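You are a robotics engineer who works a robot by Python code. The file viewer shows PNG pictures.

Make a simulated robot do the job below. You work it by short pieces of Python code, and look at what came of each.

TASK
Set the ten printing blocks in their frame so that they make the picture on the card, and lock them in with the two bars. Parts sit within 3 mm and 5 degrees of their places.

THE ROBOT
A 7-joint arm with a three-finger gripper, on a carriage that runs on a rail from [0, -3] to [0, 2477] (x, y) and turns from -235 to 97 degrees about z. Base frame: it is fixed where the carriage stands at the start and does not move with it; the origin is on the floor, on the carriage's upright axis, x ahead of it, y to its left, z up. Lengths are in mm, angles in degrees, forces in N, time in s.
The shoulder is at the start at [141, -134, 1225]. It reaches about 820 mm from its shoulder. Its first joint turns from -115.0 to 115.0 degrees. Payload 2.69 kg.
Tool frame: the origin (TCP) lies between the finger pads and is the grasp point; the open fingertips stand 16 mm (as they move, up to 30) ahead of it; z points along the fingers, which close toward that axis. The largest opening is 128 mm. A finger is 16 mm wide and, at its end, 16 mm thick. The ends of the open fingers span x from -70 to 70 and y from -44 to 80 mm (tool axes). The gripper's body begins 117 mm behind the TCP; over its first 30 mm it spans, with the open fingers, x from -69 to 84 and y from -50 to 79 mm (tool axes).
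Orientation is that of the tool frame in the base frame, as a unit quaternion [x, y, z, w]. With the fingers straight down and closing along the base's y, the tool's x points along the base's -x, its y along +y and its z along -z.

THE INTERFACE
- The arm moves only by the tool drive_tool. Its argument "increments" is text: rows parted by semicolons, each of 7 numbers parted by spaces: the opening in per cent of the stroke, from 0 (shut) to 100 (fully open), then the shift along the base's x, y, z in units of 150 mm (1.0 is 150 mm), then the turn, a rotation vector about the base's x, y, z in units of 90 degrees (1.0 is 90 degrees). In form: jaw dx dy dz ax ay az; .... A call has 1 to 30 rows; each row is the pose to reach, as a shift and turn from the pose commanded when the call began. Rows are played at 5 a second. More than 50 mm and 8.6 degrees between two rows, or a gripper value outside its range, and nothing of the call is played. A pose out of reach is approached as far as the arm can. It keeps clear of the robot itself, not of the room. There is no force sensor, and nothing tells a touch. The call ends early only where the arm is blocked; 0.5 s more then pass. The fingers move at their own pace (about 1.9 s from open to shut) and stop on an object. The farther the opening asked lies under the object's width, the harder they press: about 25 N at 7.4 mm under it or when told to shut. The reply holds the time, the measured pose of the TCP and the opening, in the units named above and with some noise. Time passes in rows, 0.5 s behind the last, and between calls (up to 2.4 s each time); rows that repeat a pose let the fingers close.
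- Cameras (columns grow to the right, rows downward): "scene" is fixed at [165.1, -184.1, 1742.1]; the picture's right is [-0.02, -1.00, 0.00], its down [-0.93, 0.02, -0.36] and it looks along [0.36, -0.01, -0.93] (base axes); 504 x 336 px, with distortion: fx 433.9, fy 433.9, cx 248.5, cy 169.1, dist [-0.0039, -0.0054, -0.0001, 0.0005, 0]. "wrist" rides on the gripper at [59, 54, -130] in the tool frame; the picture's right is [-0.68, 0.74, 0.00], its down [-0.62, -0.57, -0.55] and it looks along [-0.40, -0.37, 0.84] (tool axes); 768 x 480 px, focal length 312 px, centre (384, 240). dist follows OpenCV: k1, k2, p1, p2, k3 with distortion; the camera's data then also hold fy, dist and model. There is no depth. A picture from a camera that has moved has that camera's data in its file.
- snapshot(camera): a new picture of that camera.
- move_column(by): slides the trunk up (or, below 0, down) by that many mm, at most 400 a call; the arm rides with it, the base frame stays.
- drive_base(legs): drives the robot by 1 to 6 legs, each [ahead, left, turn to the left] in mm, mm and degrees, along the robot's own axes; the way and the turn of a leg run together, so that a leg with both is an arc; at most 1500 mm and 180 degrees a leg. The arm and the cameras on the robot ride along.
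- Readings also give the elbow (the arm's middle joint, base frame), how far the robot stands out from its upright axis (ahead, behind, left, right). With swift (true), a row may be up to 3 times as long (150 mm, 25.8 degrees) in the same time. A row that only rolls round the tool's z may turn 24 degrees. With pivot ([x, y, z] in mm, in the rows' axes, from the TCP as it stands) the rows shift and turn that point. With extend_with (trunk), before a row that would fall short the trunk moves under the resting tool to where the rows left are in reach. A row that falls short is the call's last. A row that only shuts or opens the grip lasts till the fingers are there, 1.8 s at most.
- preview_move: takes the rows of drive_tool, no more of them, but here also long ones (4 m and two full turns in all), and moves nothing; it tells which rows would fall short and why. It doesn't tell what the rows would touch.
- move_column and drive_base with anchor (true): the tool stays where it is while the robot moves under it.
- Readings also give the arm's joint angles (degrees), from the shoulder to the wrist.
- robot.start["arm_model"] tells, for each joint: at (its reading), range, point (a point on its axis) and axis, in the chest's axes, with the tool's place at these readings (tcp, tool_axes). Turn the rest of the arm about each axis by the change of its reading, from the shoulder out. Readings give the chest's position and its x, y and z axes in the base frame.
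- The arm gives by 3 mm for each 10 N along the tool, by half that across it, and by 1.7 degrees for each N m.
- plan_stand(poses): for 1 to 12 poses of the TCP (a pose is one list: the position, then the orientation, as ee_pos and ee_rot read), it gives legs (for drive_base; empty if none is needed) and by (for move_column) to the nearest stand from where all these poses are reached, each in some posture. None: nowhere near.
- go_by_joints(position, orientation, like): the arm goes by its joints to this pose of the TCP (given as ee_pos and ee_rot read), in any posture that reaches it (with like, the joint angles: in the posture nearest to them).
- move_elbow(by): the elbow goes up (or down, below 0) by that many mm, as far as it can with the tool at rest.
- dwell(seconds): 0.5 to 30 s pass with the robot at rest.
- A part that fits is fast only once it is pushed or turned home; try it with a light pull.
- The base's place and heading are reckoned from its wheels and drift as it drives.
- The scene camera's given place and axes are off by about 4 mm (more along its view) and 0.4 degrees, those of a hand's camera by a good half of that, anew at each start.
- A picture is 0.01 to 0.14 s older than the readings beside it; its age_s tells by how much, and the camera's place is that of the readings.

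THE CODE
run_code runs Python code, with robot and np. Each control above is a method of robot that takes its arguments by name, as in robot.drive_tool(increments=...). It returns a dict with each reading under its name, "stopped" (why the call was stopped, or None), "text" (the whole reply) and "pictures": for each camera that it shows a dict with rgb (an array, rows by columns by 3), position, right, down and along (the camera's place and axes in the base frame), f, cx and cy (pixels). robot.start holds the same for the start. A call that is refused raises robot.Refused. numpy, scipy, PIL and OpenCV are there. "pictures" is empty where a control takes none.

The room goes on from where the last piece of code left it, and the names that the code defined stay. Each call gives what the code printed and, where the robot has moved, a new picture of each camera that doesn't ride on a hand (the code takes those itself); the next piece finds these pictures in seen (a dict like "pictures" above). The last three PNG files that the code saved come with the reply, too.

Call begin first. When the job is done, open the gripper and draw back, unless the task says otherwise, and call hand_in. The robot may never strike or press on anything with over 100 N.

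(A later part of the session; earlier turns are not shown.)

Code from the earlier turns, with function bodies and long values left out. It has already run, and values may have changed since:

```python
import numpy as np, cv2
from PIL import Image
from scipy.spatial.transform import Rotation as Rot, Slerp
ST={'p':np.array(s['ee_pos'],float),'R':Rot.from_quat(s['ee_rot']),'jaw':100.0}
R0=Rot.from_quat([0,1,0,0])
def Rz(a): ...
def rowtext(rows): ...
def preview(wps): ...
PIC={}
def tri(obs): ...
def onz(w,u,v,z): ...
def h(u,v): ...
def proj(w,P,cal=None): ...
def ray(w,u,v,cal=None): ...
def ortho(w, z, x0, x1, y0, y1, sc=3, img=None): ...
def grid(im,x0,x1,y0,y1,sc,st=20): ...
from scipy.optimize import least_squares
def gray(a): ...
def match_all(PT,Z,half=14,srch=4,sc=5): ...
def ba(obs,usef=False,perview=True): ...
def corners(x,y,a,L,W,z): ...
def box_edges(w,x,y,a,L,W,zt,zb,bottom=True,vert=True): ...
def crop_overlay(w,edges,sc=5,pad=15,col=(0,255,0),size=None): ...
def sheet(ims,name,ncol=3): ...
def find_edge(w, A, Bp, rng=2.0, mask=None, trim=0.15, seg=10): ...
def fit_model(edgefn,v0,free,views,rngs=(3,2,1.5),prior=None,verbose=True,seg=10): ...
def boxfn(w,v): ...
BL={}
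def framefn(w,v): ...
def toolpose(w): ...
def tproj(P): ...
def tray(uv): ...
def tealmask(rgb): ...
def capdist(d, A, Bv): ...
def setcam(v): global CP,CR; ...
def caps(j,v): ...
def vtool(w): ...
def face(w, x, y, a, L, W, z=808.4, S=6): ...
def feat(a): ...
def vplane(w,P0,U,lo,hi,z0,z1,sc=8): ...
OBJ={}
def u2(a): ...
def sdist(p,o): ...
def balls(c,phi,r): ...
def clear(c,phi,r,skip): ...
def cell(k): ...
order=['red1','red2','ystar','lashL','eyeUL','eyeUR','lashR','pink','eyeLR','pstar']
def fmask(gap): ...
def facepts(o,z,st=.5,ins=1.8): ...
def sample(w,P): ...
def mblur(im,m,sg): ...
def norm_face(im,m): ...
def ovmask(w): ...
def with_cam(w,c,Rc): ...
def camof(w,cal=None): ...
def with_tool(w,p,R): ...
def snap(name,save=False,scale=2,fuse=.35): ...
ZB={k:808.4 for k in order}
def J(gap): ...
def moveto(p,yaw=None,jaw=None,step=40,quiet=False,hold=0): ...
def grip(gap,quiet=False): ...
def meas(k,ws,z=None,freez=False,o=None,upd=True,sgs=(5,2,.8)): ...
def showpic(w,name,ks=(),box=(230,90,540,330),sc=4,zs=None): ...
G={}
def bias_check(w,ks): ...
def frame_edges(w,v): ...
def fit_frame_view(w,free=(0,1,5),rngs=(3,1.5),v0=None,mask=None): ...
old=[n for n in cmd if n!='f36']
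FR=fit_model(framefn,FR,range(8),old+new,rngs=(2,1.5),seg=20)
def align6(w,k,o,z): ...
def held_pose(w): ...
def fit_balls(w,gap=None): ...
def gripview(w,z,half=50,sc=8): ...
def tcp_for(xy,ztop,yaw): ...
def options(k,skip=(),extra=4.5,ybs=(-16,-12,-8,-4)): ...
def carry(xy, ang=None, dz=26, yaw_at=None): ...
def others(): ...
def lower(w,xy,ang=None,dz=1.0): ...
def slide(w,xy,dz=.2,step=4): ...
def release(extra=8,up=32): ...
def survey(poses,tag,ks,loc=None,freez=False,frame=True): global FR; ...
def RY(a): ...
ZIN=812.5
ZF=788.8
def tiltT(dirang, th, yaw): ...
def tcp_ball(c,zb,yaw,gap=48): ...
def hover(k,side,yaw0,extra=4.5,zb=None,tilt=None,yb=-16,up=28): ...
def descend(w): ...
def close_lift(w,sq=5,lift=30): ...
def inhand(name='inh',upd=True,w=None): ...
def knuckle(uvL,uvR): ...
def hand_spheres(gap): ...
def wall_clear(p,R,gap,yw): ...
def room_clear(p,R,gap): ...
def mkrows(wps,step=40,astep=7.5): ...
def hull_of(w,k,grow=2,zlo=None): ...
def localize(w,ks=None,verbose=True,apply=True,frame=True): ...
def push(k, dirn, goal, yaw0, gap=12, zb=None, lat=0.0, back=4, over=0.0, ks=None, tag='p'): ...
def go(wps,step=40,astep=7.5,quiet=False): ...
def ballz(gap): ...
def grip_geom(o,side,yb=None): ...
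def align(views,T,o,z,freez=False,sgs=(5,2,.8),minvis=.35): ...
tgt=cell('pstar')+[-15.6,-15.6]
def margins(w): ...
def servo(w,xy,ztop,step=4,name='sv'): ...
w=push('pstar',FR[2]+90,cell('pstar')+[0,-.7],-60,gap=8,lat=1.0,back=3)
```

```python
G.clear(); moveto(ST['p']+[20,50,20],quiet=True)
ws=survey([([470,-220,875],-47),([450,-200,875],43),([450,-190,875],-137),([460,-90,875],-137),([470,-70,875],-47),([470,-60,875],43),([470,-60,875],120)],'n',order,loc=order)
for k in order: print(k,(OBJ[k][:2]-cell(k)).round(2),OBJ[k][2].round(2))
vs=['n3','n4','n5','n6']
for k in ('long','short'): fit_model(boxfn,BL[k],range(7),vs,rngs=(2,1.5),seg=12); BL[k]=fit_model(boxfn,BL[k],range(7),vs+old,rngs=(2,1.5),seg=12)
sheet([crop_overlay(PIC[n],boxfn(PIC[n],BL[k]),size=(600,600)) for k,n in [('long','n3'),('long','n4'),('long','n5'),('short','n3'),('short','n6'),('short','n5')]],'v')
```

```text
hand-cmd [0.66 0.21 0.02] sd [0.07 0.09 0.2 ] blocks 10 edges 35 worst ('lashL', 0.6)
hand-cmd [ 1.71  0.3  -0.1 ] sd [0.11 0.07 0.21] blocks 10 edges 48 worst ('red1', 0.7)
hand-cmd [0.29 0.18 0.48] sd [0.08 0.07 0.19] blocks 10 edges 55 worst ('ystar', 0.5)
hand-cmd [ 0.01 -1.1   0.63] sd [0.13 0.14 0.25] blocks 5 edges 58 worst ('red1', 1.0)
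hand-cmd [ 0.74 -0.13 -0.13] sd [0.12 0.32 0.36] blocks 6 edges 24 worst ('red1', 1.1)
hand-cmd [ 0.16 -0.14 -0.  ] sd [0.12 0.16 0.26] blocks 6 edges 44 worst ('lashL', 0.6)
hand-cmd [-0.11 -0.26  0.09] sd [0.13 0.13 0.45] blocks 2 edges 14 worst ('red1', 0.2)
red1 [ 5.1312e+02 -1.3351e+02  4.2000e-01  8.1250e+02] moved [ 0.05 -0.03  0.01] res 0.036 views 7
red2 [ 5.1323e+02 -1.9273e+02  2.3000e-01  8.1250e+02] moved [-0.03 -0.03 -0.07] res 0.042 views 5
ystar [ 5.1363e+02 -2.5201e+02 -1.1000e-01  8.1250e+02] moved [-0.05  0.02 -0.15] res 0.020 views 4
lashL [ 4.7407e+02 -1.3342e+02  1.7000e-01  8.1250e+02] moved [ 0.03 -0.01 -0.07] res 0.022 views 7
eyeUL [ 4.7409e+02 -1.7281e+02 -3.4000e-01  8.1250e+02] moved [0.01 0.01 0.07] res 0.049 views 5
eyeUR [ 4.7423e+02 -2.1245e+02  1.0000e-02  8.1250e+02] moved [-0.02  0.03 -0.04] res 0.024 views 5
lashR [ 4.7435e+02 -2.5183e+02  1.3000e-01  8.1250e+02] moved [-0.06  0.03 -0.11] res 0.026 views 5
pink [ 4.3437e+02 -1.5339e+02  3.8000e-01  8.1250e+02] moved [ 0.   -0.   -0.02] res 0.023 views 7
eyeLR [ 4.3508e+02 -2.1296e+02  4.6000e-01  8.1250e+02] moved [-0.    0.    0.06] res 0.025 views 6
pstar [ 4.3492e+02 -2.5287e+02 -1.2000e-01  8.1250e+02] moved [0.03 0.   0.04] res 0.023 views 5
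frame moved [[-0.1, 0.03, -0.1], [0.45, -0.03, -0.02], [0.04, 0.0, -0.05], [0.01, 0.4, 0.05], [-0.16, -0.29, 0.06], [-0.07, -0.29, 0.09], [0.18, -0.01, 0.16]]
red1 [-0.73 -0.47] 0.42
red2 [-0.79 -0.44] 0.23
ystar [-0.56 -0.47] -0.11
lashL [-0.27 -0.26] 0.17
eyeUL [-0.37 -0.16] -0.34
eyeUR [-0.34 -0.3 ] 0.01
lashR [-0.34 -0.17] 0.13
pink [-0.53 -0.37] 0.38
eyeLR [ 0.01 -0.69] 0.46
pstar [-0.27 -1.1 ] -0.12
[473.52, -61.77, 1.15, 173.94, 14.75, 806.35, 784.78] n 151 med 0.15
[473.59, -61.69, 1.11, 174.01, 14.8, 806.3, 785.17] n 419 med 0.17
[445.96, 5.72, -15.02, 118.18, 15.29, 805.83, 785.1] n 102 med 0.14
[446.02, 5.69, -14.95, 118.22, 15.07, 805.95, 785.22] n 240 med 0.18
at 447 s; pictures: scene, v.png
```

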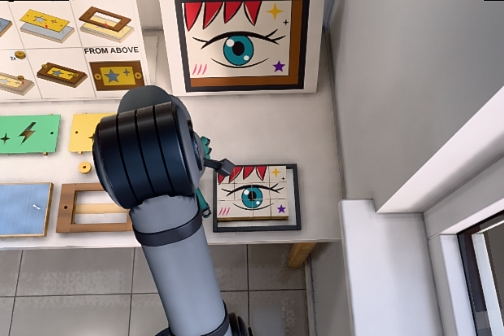

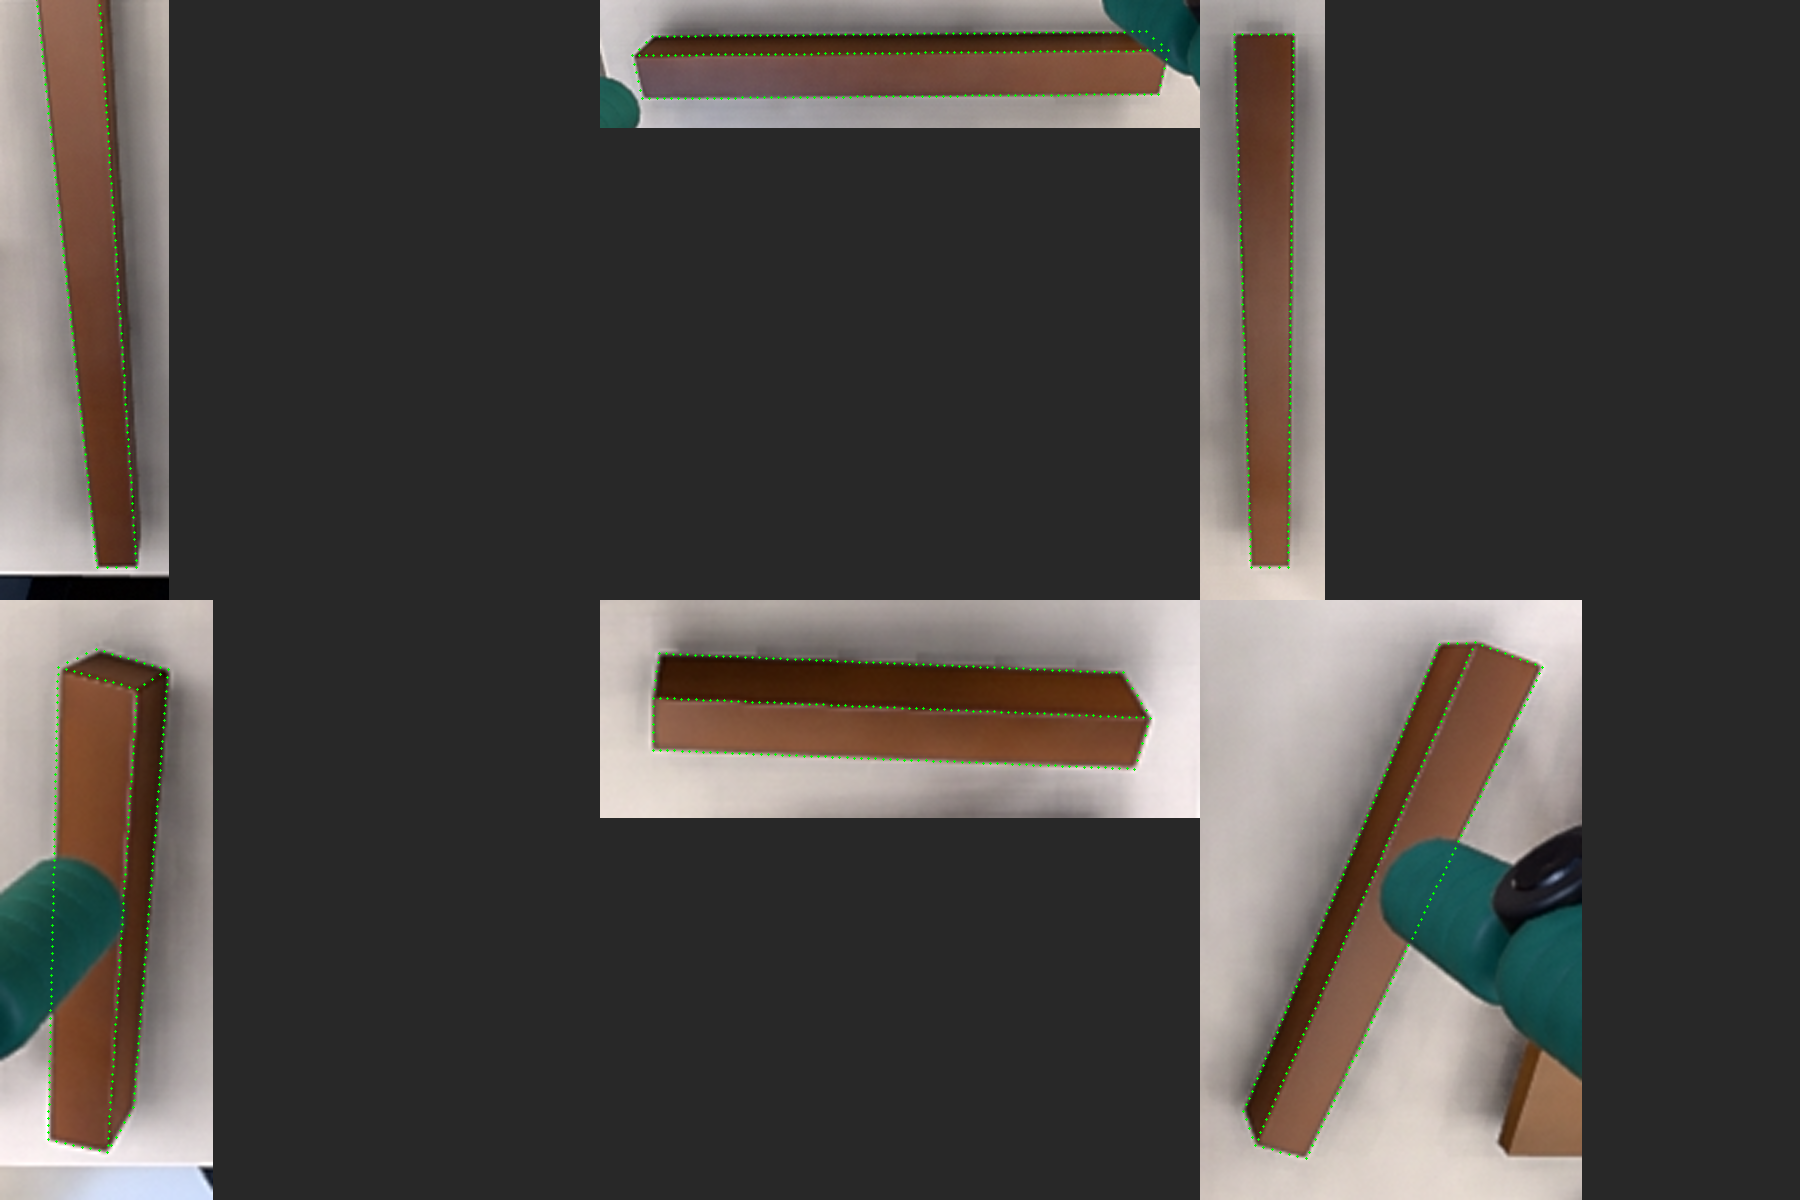

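```python
ST['p']=ST['p']+[.5,0,.2]
DIM={'short':np.array([118.1,15.,21.4]),'long':np.array([174.,14.9,21.4])}
BP={k:(np.array([BL[k][0],BL[k][1],806.1-10.7]),Rz(BL[k][2])) for k in DIM}
SG=np.array([[i,j,l] for i in (-1,1) for j in (-1,1) for l in (-1,1)])
def bar_pts(k,pose=None,grow=0):
    P_,R=pose or BP[k]; return P_+R.apply(SG*(DIM[k]/2+grow))
def bar_edges(w,k,pose):
    P_,R=pose; c=R.inv().apply(camof(w)[0]-P_); hs=DIM[k]/2; E=[]
    for ax in range(3):
        a,b=[i for i in range(3) if i!=ax]
        for sa in (-1,1):
            for sb in (-1,1):
                va=sa*c[a]-hs[a]; vb=sb*c[b]-hs[b]
                if max(va,vb)<=0 or (0<min(va,vb)<20 and not ((a==2 and va>20) or (b==2 and vb>20))) or max(va,vb)<20: continue
                q=np.zeros(3); q[a]=sa*hs[a]; q[b]=sb*hs[b]; d=np.zeros(3); d[ax]=hs[ax]
                E.append(((ax,sa,sb),P_+R.apply(q-d),P_+R.apply(q+d)))
    return E
_hull=hull_of
def hull_of(w,k,grow=2,zlo=None):
    if k not in BP: return _hull(w,k,grow,zlo)
    pts=bar_pts(k,grow=grow/2); c,Rc,f=camof(w)
    if ((pts-c)@Rc[:,2]).min()<20: return None
    return cv2.convexHull(np.round(proj(w,pts)).astype(np.int32))
def fit_bar(ws,k,pose,sig=(3,3,.01,.01,.01,3),rngs=(3,1.5),occl=False,zmin=None,pivot=None):
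    # v: shift along bar x,y,z (mm) and turns about them (deg), about the pivot
    P0,R0_=pose; sig=np.array(sig,float); pv=np.zeros(3) if pivot is None else np.array(pivot,float)
    def mk(v): R=R0_*Rot.from_rotvec(np.radians(v[3:])); return P0+R0_.apply(v[:3]+pv)-R.apply(pv),R
    v=np.zeros(6)
    for rng in rngs:
        M=[]
        for i,w in enumerate(ws):
            m=w['mask'].copy()
            for e in bar_edges(w,k,mk(v)):
                if zmin is not None and min(e[1][2],e[2][2])<zmin: continue
                for q in find_edge(w,e[1],e[2],rng,m,trim=.04 if e[0][0]==0 else .2,seg=8 if e[0][0]==0 else 5): M.append((i,e[0],q))
        def res(v):
            ps=mk(v); Es=[{e[0]:(proj(w,e[1]),proj(w,e[2])) for e in bar_edges(w,k,ps)} for w in ws]; r=[]
            for i,en,q in M:
                if en not in Es[i]: r.append(0); continue
                a,b=Es[i][en]; t=(b-a)/np.linalg.norm(b-a); r.append((q-a)@[-t[1],t[0]]/.3)
            return np.concatenate([r,v/sig])
        o=least_squares(res,v,loss='cauchy',x_scale=np.minimum(sig,1)); v=o.x
    sd=np.sqrt(np.diag(np.linalg.inv(o.jac.T@o.jac+1e-9*np.eye(6))))
    print(k,'fit',v.round(2),'sd',sd.round(2),'n',len(M),'ends',sum(e[0]!=0 for i,e,q in M),'med px %.2f'%(.3*np.median(abs(o.fun[:len(M)]))))
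    return mk(v),v
def sync_bar(k):
    P_,R=BP[k]; ex=R.apply([1,0,0]); OBJ[k]=np.array([P_[0],P_[1],np.degrees(np.arctan2(ex[1],ex[0])),*DIM[k][:2]]); ZB[k]=P_[2]+10.7
for k in BP: sync_bar(k)
def showbar(w,k,name,size=(1500,1000),pad=40):
    im=crop_overlay(w,bar_edges(w,k,BP[k]),size=size,pad=pad)
    if name: Image.fromarray(im).save(name+'.png')
    return im
def bar_hover(k,s_,sgn,yaw0,d=4.,extra=5):
    G.clear(); P_,R=BP[k]; r=(DIM[k][1]+16)/1.5; ang=OBJ[k][2]; yaw=ang+90*sgn-90; yaw+=120*round((yaw0-yaw)/120)
    G.update(k=k,r=r,gap=2*(r-8),q=np.array([s_,-sgn*(r-8-DIM[k][1]/2),10.7-d]),sgn=sgn,s=s_,d=d); ST['T']=Rot.identity()
    Q=P_+R.apply(G['q']); t=tcp_ball(Q[:2],Q[2],yaw,G['gap'])
    if ST['p'][2]<868: moveto([*ST['p'][:2],875],quiet=True)
    moveto([*t[:2],875],yaw,J(G['gap']+2*extra),quiet=True); moveto(t+[0,0,24],step=15,hold=1)
    w=snap('bh'); localize(w); BP[k],v=fit_bar([w],k,BP[k]); sync_bar(k); G['ok']=abs(v).max()<2
    print('clear',clear(Q[:2],ang+90*sgn,r+extra,[k])); return w
def bar_descend(w):
    k=G['k']; P_,R=BP[k]; Q=P_+R.apply(G['q']); t=tcp_ball(Q[:2],Q[2],ST['yaw'],G['gap']); e=np.clip(w['err'],-2,2)*.8
    moveto(t-e+[0,0,10],step=10,quiet=True); moveto(t-e,step=5,hold=1)
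    w=snap('bl'); localize(w); BP[k],v=fit_bar([w],k,BP[k]); sync_bar(k); P_,R=BP[k]; Q=P_+R.apply(G['q'])
    G['de']=vtool(w)[0]-tcp_ball(Q[:2],Q[2],ST['yaw'],G['gap']); print('axis - wanted',G['de'].round(2)); return w
w=bar_hover('short',32,1,-15); assert G['ok']
w=bar_descend(w); showbar(w,'short','v')
```

```text
t 452.2 pos [475.6, -8.2, 848.8] err [-0.  -0.6  1.5] rerr [0.14 0.21 0.13] gap 35.7 J [55.5, -75.6, 41.9, 112.9, -7.0, 29.6, 27.1]
hand-cmd [-0.37 -1.04 -0.1 ] sd [0.31 0.61 0.58] blocks 1 edges 10 worst ('red1', 0.4)
short fit [ 0.02  0.28 -0.   -0.   -0.   -0.02] sd [0.07 0.04 0.01 0.01 0.01 0.07] n 70 ends 4 med px 0.25
clear (20.2, 'long')
t 453.7 pos [474.5, -7.5, 825.3] err [-1.5 -1.   1.9] rerr [0.14 0.21 0.13] gap 35.7 J [55.6, -75.9, 45.9, 112.3, -5.9, 25.5, 28.3]
hand-cmd [-0.88 -0.68  0.28] sd [0.36 0.67 0.55] blocks 1 edges 11 worst ('red1', 0.7)
short fit [ 0.01  0.06 -0.   -0.   -0.    0.04] sd [0.05 0.05 0.01 0.01 0.01 0.08] n 68 ends 5 med px 0.30
axis - wanted [-0.62  0.07  0.36]
at 454 s; pictures: scene, v.png
```

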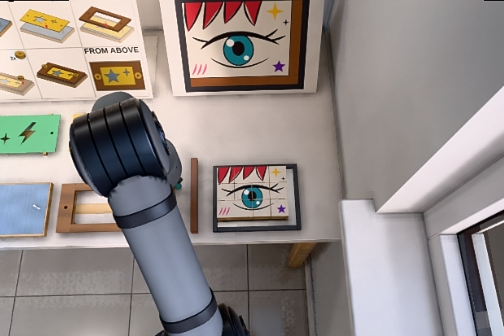

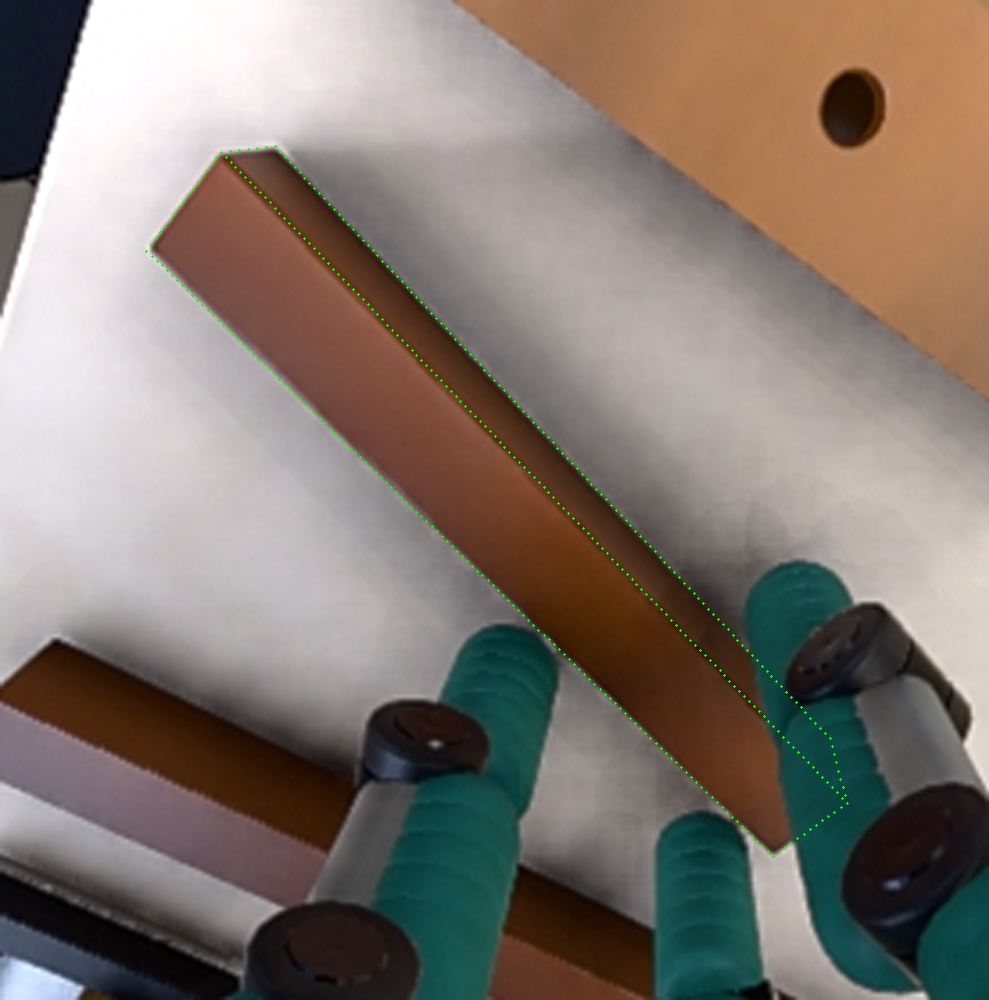

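```python
def set_rel(w): 
    p,R=vtool(w); P_,Rb=BP[G['k']]; G['bp']=R.inv().apply(P_-p); G['bR']=R.inv()*Rb
def bar_from(w): p,R=vtool(w); return p+R.apply(G['bp']),R*G['bR']
def bar_check(name='bc',sig=(.3,.2,.5,1.5,1.5,.2),upd=True,w=None,**kw):
    k=G['k']; w=w or snap(name); BP[k]=bar_from(w); ps,v=fit_bar([w],k,BP[k],sig=sig,pivot=[G['s'],0,10.7-G['d']],**kw)
    if upd: BP[k]=ps; set_rel(w)
    sync_bar(k); G['v']=v; return w
set_rel(w); grip(G['gap']-6)
w=bar_check(sig=(1,1,.01,.01,.01,1))
moveto(ST['p']+[0,0,5],step=2.5,hold=1); w=bar_check(upd=False)
r=robot.dwell(seconds=2); ST['last']=r; w=bar_check(upd=False); showbar(w,'short','v')
```

```text
t 454.8 pos [474.6, -7.5, 825.2] err [-1.4 -1.   1.8] rerr [0.26 0.2  0.13] gap 25.4 J [55.5, -75.9, 45.9, 112.3, -5.9, 25.5, 28.3]
short fit [-0.35  0.25 -0.   -0.   -0.    0.29] sd [0.05 0.11 0.01 0.01 0.01 0.1 ] n 66 ends 5 med px 0.32
t 455.5 pos [476.1, -6.8, 829.4] err [ 0.1 -0.3  1. ] rerr [0.14 0.21 0.13] gap 25.4 J [55.4, -75.8, 45.1, 112.5, -6.1, 26.2, 28.1]
short fit [-0.11  0.06 -0.14 -0.59 -0.31  0.05] sd [0.14 0.13 0.4  0.23 0.47 0.15] n 58 ends 5 med px 0.06
short fit [-1.4  -2.12 -6.26  2.17 -0.28  0.05] sd [0.14 0.22 0.69 0.2  0.49 0.16] n 63 ends 4 med px 0.05
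at 458 s; pictures: scene, v.png
```

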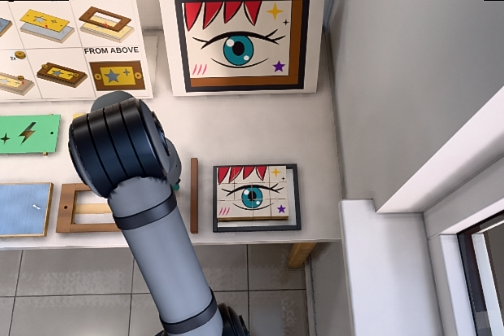

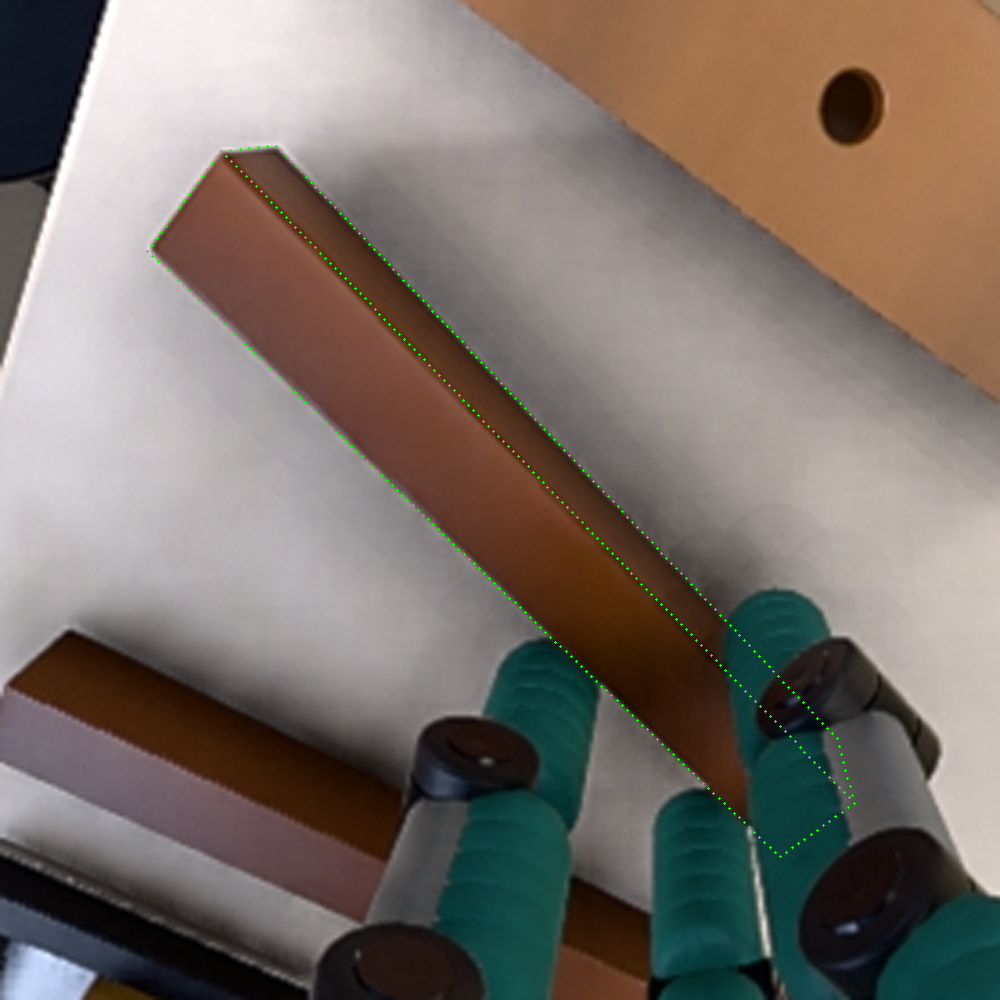

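```python
def fit_bar(ws,k,pose,sig=(3,3,.01,.01,.01,3),rngs=(3,1.5),zmin=None,pivot=None,only=None):
    P0,R0_=pose; sig=np.array(sig,float); pv=np.zeros(3) if pivot is None else np.array(pivot,float)
    def mk(v): R=R0_*Rot.from_rotvec(np.radians(v[3:])); return P0+R0_.apply(v[:3]+pv)-R.apply(pv),R
    v=np.zeros(6)
    for rng in rngs:
        M=[]
        for i,w in enumerate(ws):
            for e in bar_edges(w,k,mk(v)):
                if only is not None and not only(e[0]): continue
                qs=find_edge(w,e[1],e[2],rng,w['mask'],trim=.04 if e[0][0]==0 else .2,seg=8 if e[0][0]==0 else 5)
                for q in qs: M.append((i,e[0],q,min(1,2/np.sqrt(len(qs)))))
        def raw(v):
            ps=mk(v); Es=[{e[0]:(proj(w,e[1]),proj(w,e[2])) for e in bar_edges(w,k,ps)} for w in ws]; r=[]
            for i,en,q,wt in M:
                if en not in Es[i]: r.append(0); continue
                a,b=Es[i][en]; t=(b-a)/np.linalg.norm(b-a); r.append((q-a)@[-t[1],t[0]])
            return np.array(r)
        W=np.array([m[3] for m in M])
        def res(u): r=raw(u*sig)/.4; return np.concatenate([W*r*np.sqrt(np.log1p(r*r+1e-12)/(r*r+1e-12)),u])
        o=least_squares(res,v/sig,diff_step=None); v=o.x*sig
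    sd=np.sqrt(np.diag(np.linalg.inv(o.jac.T@o.jac)))*sig
    print(k,'fit',v.round(2),'sd',sd.round(2),'n',len(M),'ends',sum(m[1][0]!=0 for m in M),'med px %.2f'%np.median(abs(raw(v))))
    return mk(v),v
bar_check(w=w,upd=False)
moveto(ST['p']+[0,0,45],step=12,hold=1); w=bar_check(upd=True); showbar(w,'short','v2')
def bar_goto(pose,yaw0,step=20,hold=1,quiet=True,off=np.zeros(3)):
    P_,Rb=pose; R=Rb*G['bR'].inv(); p=P_-R.apply(G['bp'])-off
    ex=(R*R0.inv()).apply([1,0,0]); yaw=np.degrees(np.arctan2(ex[1],ex[0])); yaw+=360*round((yaw0-yaw)/360)
    ST['T']=Rz(-yaw)*R*R0.inv(); return moveto(p,yaw,step=step,hold=hold,quiet=quiet)
def laid(k,end_xy,ang,th,dz=0.):
    # the bar's -x end has its bottom edge at end_xy, dz above the floor; +x end raised by th
    Rb=Rz(ang)*Rot.from_euler('y',-th,degrees=True); return np.array([*end_xy,ZF+dz])+Rb.apply([DIM[k][0]/2,0,DIM[k][2]/2]),Rb
def bar_report(w):
    k=G['k']; P_,Rb=bar_from(w); p,R=vtool(w); L,W,H=DIM[k]
    lo=P_+Rb.apply([-L/2,0,-H/2]); hi=P_+Rb.apply([L/2,0,-H/2])
    bs=[p+R.apply([*(u2(a)*(w['finger_gap']/2+8)),ballz(w['finger_gap'])]) for a in (90,210,330)]
    print('low end',lo.round(2),'high end',hi.round(2),'roll %.1f'%np.degrees(Rb.apply([0,1,0])[2]),'ball bottoms',[(round(float(b[2]-8),1),min((round(float(sdist(b,OBJ[q])),1)) for q in order)) for b in bs])
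    return lo,hi
SE=np.array([412.9,-281.2]); SA=.27; TH=9.6
t=laid('short',SE,SA,0,dz=42); bar_goto(t,0)
bar_goto(laid('short',SE,SA,TH,dz=28),0,step=8,quiet=False)
w=snap('b5'); BP['short']=bar_from(w); sync_bar('short'); localize(w); bar_check(w=w,upd=False); bar_report(w); print(room_clear(ST['p'],ST['R'],30)); showbar(w,'short','v',pad=60)
```

```text
short fit [-0.09  0.04 -0.11 -0.48 -0.29  0.05] sd [0.16 0.14 0.42 0.44 0.57 0.16] n 57 ends 5 med px 0.09
t 458.8 pos [476.2, -6.2, 874.4] err [0.2 0.3 1. ] rerr [0.14 0.21 0.13] gap 25.4 J [54.1, -74.3, 37.2, 113.5, -8.3, 34.2, 26.0]
short fit [-0.1   0.03 -0.11 -0.87 -0.35  0.03] sd [0.16 0.13 0.42 0.41 0.56 0.16] n 56 ends 5 med px 0.07
t 463.3 pos [496.2, -287.2, 872.6] err [ 0.1 -0.5  2.2] rerr [ 0.13 -0.13  0.05] gap 25.4 J [76.9, -55.6, 42.9, 102.5, 1.4, 31.1, -37.4]
hand-cmd [0.95 0.71 0.42] sd [0.16 0.09 0.38] blocks 5 edges 1 worst ('pstar', 0.5)
short fit [-0.1   0.08 -0.04  0.19  0.46 -0.01] sd [0.16 0.13 0.42 0.41 0.57 0.16] n 56 ends 5 med px 0.06
low end [ 413.88 -280.31  817.19] high end [ 530.31 -279.98  836.94] roll 0.0 ball bottoms [(842.2, -6.5), (844.5, 24.2), (838.9, 24.4)]
(52.7, 'body-sill')
at 463 s; pictures: scene, v2.png, v.png
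```

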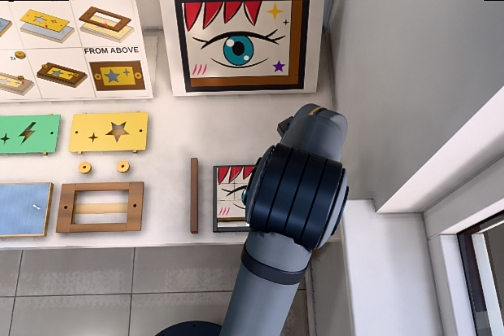

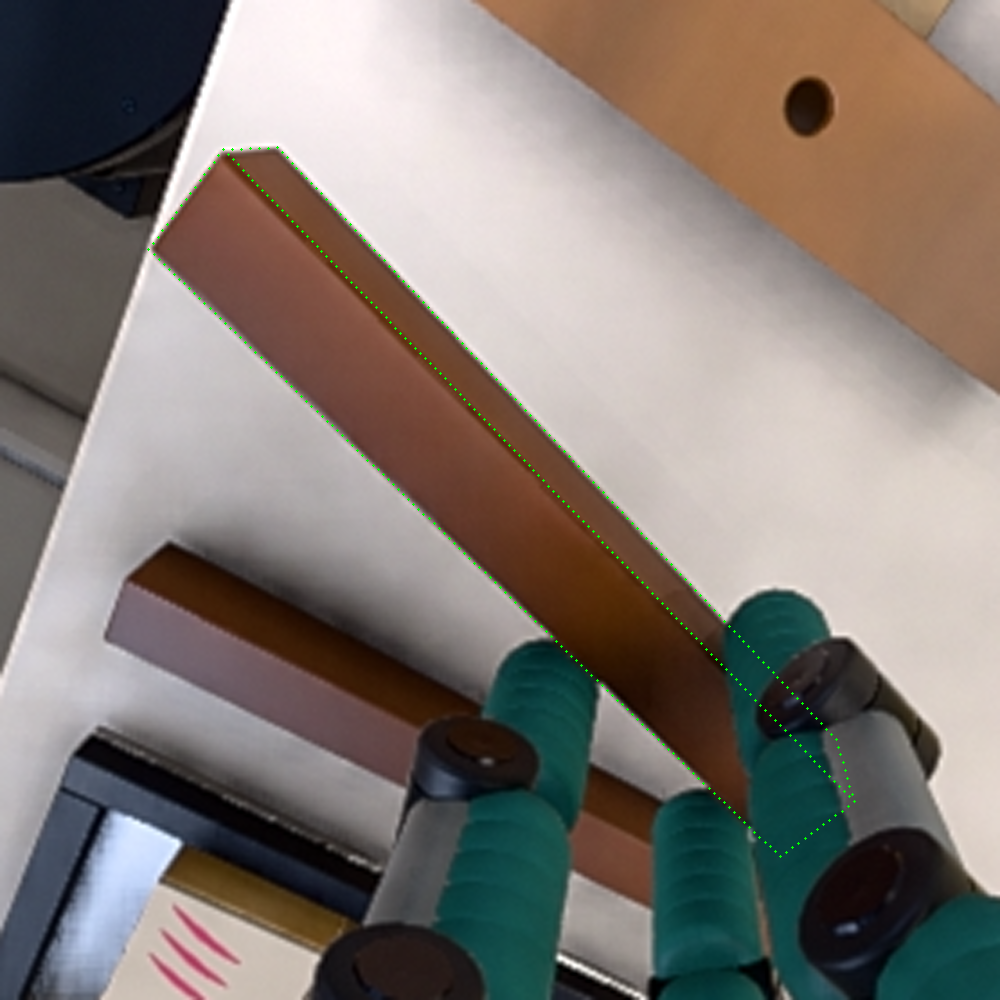

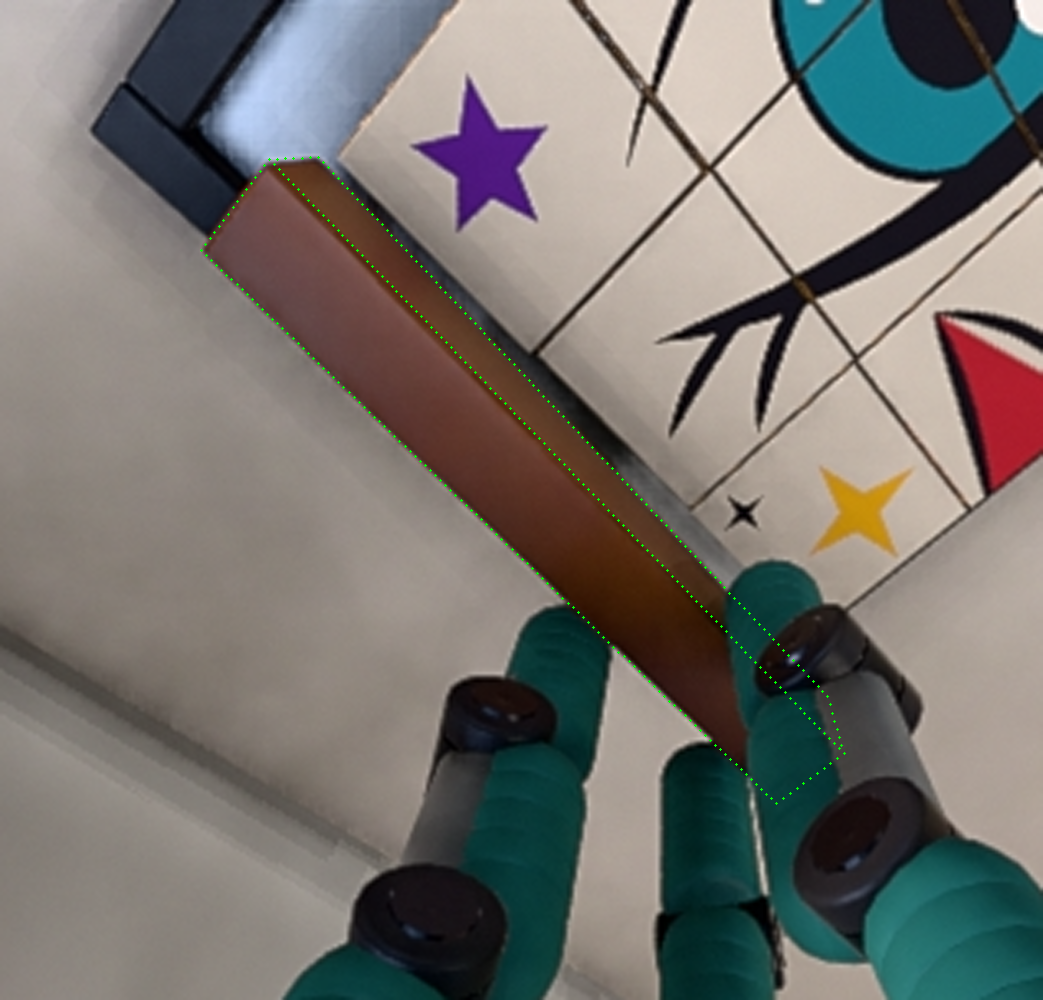

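```python
def bar_servo(w,pose,step=3,name='bs',gain=1.,rot=True,check=True):
    k=G['k']; Pa,Ra=bar_from(w); p,R=vtool(w)
    Rw=pose[1]*G['bR'].inv(); pw=pose[0]-Rw.apply(G['bp'])
    dR=(Rw*R.inv()).as_rotvec()*(1 if rot else 0); Rn=Rot.from_rotvec(dR)*ST['R']; pn=ST['p']+(pw-p)
    ex=(Rn*R0.inv()).apply([1,0,0]); yaw=np.degrees(np.arctan2(ex[1],ex[0])); yaw+=360*round((ST['yaw']-yaw)/360); ST['T']=Rz(-yaw)*Rn*R0.inv()
    moveto(pn,yaw,step=step,hold=2,quiet=True)
    w=snap(name); BP[k]=bar_from(w); sync_bar(k); localize(w); BP[k]=bar_from(w); sync_bar(k)
    if check: bar_check(w=w,upd=False,only=lambda e:(e[0]!=2 and e[2]==1))
    bar_report(w); return w
w=bar_servo(w,laid('short',SE,SA,TH,dz=25))
w=bar_servo(w,laid('short',SE,SA,TH,dz=12)); showbar(w,'short','v',pad=60)
```

```text
hand-cmd [0.7  1.   0.06] sd [0.17 0.09 0.38] blocks 5 edges 1 worst ('eyeUR', 0.4)
short fit [-0.09  0.06 -0.05 -0.32  0.49 -0.01] sd [0.16 0.15 0.43 1.14 0.59 0.17] n 33 ends 4 med px 0.04
low end [ 412.69 -280.88  813.39] high end [ 529.12 -280.35  833.16] roll 0.0 ball bottoms [(838.4, -5.3), (840.7, 24.6), (835.1, 24.8)]
hand-cmd [1.01 1.05 0.72] sd [0.17 0.1  0.38] blocks 4 edges 1 worst ('red2', 0.7)
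short fit [ 0.13 -0.02 -0.14  0.88  1.51  0.17] sd [0.16 0.16 0.44 1.26 0.67 0.17] n 45 ends 4 med px 0.52
low end [ 413.23 -281.21  801.43] high end [ 529.67 -280.61  821.16] roll -0.0 ball bottoms [(826.4, -5.8), (828.8, 24.9), (823.2, 25.1)]
at 466 s; pictures: scene, v.png
```

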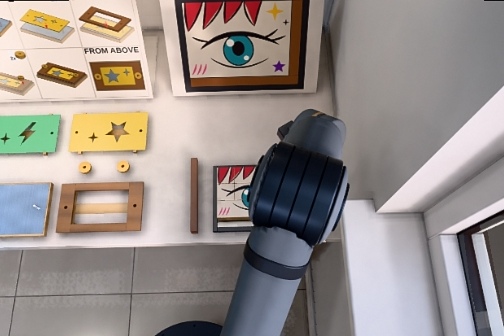

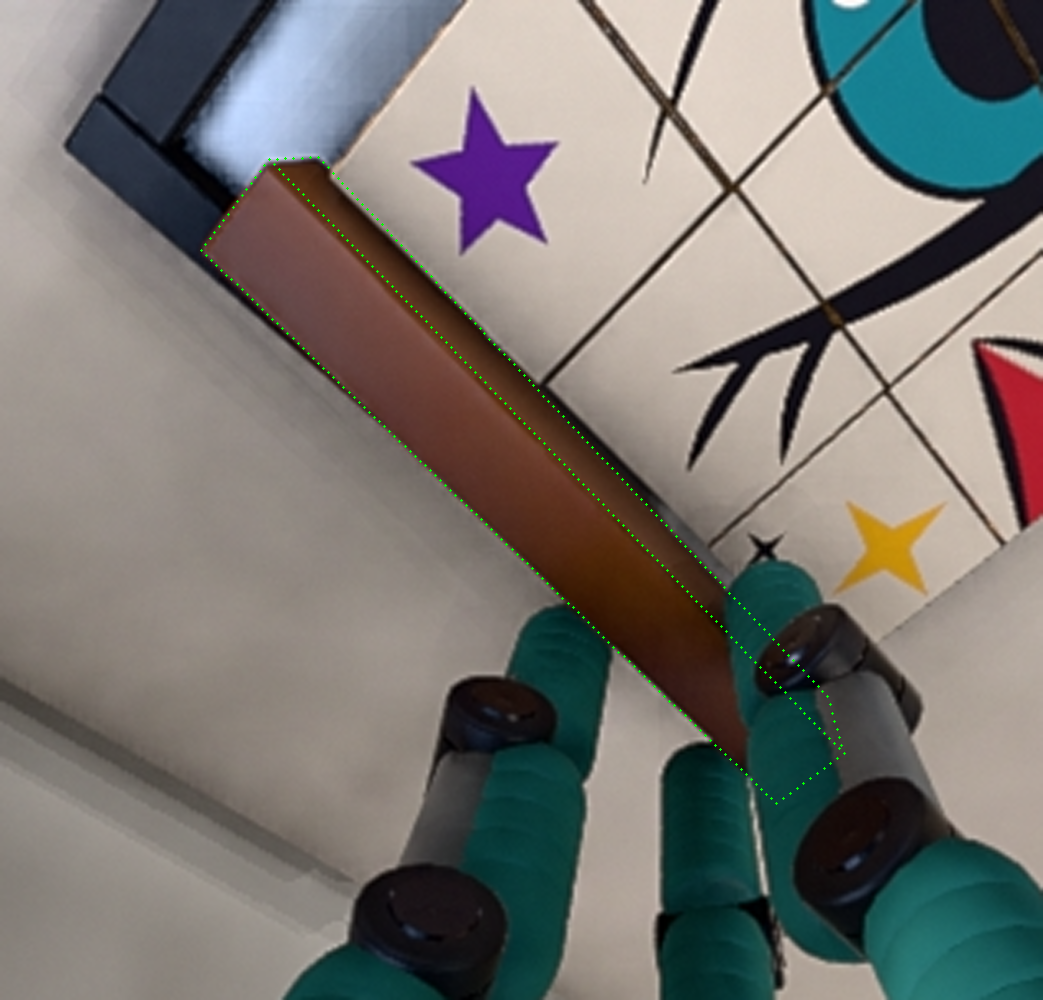

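```python
w0=w
def endcrop(w,k,sgn=-1,half=24,sc=12):
    P_,Rb=bar_from(w); uv=proj(w,P_+Rb.apply([sgn*DIM[k][0]/2,0,6])); u0,v0=np.round(uv).astype(int)-half
    im=cv2.resize(w['rgb'][v0:v0+2*half,u0:u0+2*half],None,fx=sc,fy=sc,interpolation=cv2.INTER_CUBIC); im=(255*(im/255.)**.7).astype(np.uint8)
    for q in bar_pts(k,(P_,Rb)): cv2.circle(im,tuple(np.round((proj(w,q)-[u0,v0]+.5)*sc).astype(int).tolist()),3,(0,255,0),-1)
    return im
w1=bar_servo(w,laid('short',SE,SA,TH,dz=5),step=2,rot=False)
w=bar_servo(w1,laid('short',SE,SA,TH,dz=.6),step=2,rot=False)
sheet([endcrop(x,'short') for x in (w0,w1,w)],'v2',3); showbar(w,'short','v',pad=60)
```

```text
hand-cmd [1.08 0.77 0.46] sd [0.17 0.1  0.37] blocks 4 edges 1 worst ('eyeUR', 0.5)
short fit [-0.04 -0.07  0.03  1.02  0.34  0.06] sd [0.18 0.17 0.45 1.38 0.65 0.18] n 39 ends 4 med px 0.61
low end [ 412.97 -281.44  793.55] high end [ 529.41 -280.89  813.23] roll 0.1 ball bottoms [(818.5, -5.6), (820.8, 25.2), (815.2, 25.4)]
hand-cmd [1.23 0.34 0.54] sd [0.17 0.1  0.37] blocks 4 edges 4 worst ('red2', 0.6)
short fit [-0.02 -0.06  0.05  0.6   0.33  0.05] sd [0.17 0.16 0.43 1.25 0.65 0.17] n 43 ends 4 med px 0.30
low end [ 413.08 -281.56  789.44] high end [ 529.51 -281.03  809.2 ] roll 0.1 ball bottoms [(814.5, -5.7), (816.8, 25.3), (811.2, 25.5)]
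at 468 s; pictures: scene, v2.png, v.png
```

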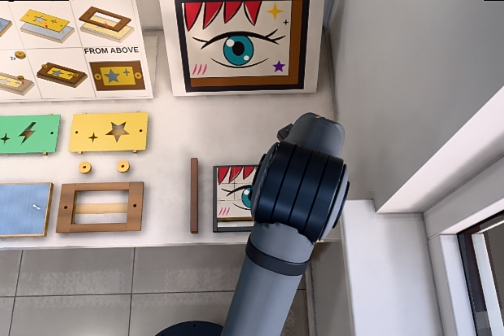

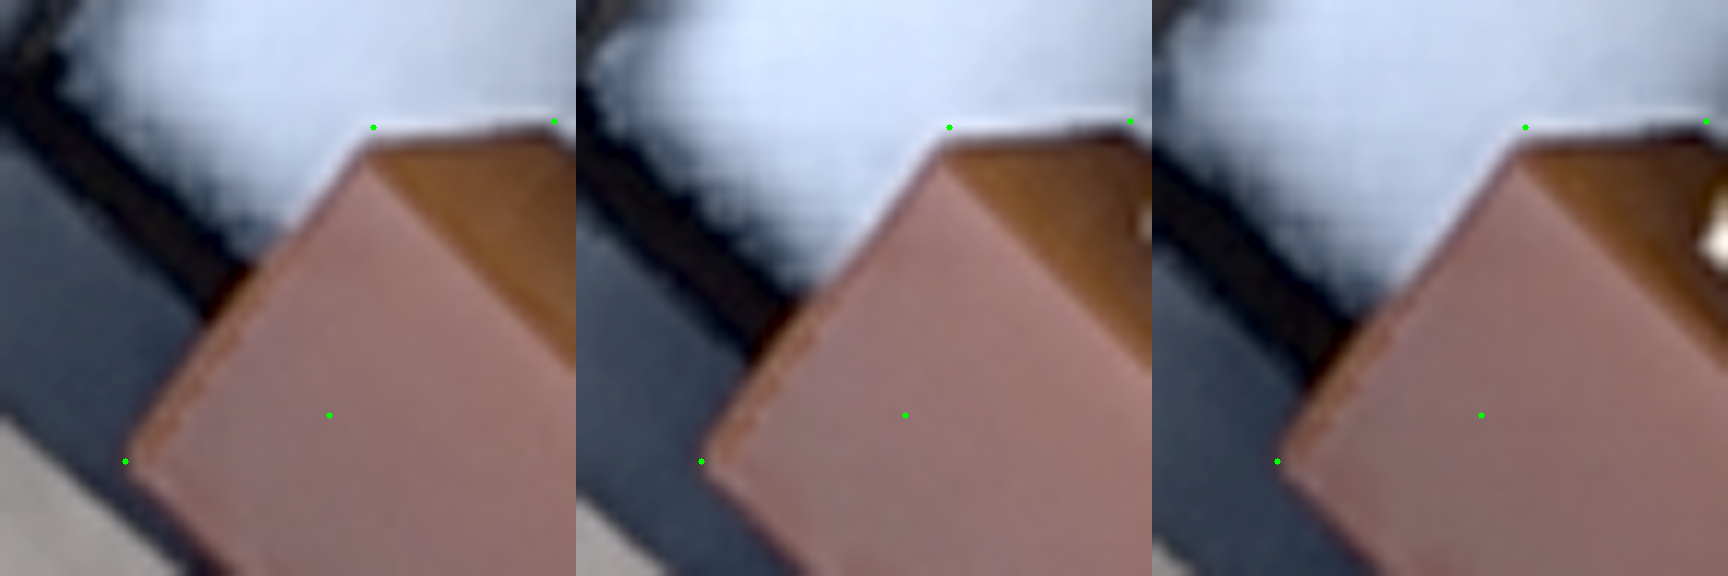

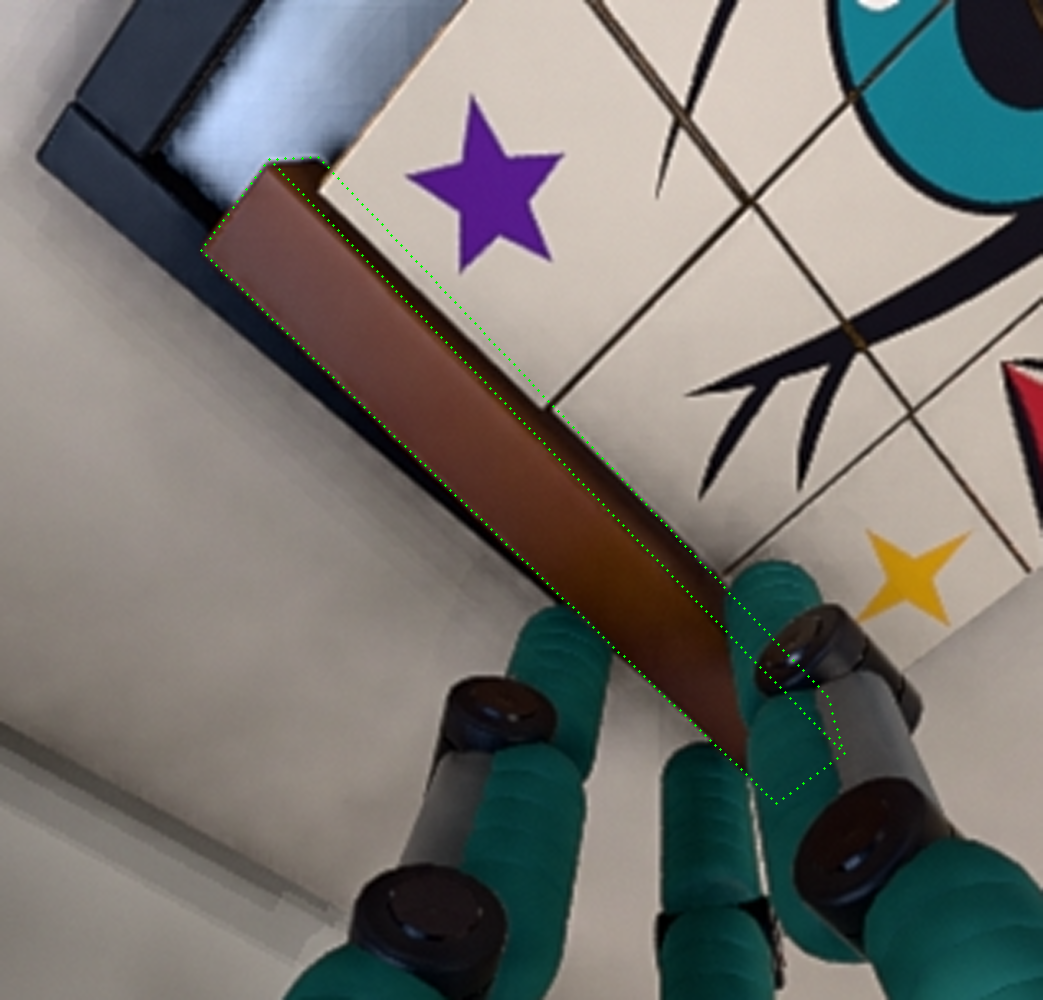

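```python
w=bar_servo(w,laid('short',SE+[0,.1],SA,9.0,dz=.2),step=1,check=False)
grip(G['gap']+7); moveto(ST['p']+[0,0,20],step=7,hold=1)
BP['short']=laid('short',SE,SA,0); sync_bar('short'); G.clear()
w=snap('b6'); localize(w); showbar(w,'short','v',pad=60)
ST['T']=Rot.identity()
ws=survey([([470,-230,875],-47),([450,-250,875],43),([470,-260,875],-137)],'q',[],loc=order)
for k in ('pstar','lashR','ystar'): meas(k,ws)
ps,v=fit_bar(ws,'short',BP['short'],sig=(3,2,3,2,2,1),only=lambda e:(e[0]!=2 and e[2]==1)); BP['short']=ps; sync_bar('short'); print(OBJ['short'],ZB['short'])
sheet([showbar(x,'short',None,size=(600,800)) for x in ws],'v2')
```

```text
hand-cmd [0.65 0.68 0.29] sd [0.17 0.1  0.36] blocks 4 edges 6 worst ('pstar', 0.8)
low end [ 412.24 -281.04  788.84] high end [ 528.91 -280.26  807.17] roll -0.2 ball bottoms [(812.8, -5.2), (814.9, 24.5), (809.8, 24.8)]
t 470.4 pos [494.5, -287.3, 842.7] err [-1.  -0.4  1.5] rerr [-0.06  0.1  -0.07] gap 32.7 J [76.4, -55.3, 47.4, 102.1, 2.4, 27.1, -36.4]
t 471.5 pos [494.5, -287.3, 863.3] err [-1.  -0.4  2.1] rerr [-0.06  0.1  -0.07] gap 32.7 J [75.9, -54.6, 44.2, 102.5, 0.7, 30.2, -36.4]
hand-cmd [0.89 0.75 0.19] sd [0.16 0.1  0.4 ] blocks 4 edges 14 worst ('pstar', 0.7)
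hand-cmd [ 0.63  1.1  -0.6 ] sd [0.07 0.11 0.25] blocks 8 edges 28 worst ('pink', 0.6)
hand-cmd [ 0.26  1.39 -0.97] sd [0.12 0.09 0.22] blocks 9 edges 41 worst ('pstar', 1.6)
hand-cmd [-0.34  1.42 -0.15] sd [0.12 0.09 0.25] blocks 7 edges 51 worst ('pstar', 0.8)
frame moved [[-0.12, -0.0, -0.1], [-0.81, 0.03, -0.09], [0.22, -0.14, 0.07]]
pstar [ 4.3491e+02 -2.5266e+02 -1.8000e-01  8.1250e+02] moved [-0.01  0.21 -0.06] res 0.022 views 3
lashR [ 4.7433e+02 -2.5186e+02  1.5000e-01  8.1250e+02] moved [-0.03 -0.03  0.02] res 0.025 views 3
ystar [ 5.1359e+02 -2.5205e+02 -1.0000e-01  8.1250e+02] moved [-0.04 -0.04  0.02] res 0.022 views 3
short fit [ 0.33  0.29  2.68 -3.33  0.95 -1.  ] sd [0.1  0.31 0.24 1.69 0.26 0.15] n 87 ends 7 med px 0.29
[ 472.27508936 -280.63220907   -0.75499963  118.1          15.        ] 812.8790694392258
at 483 s; pictures: scene, v.png, v2.png
```

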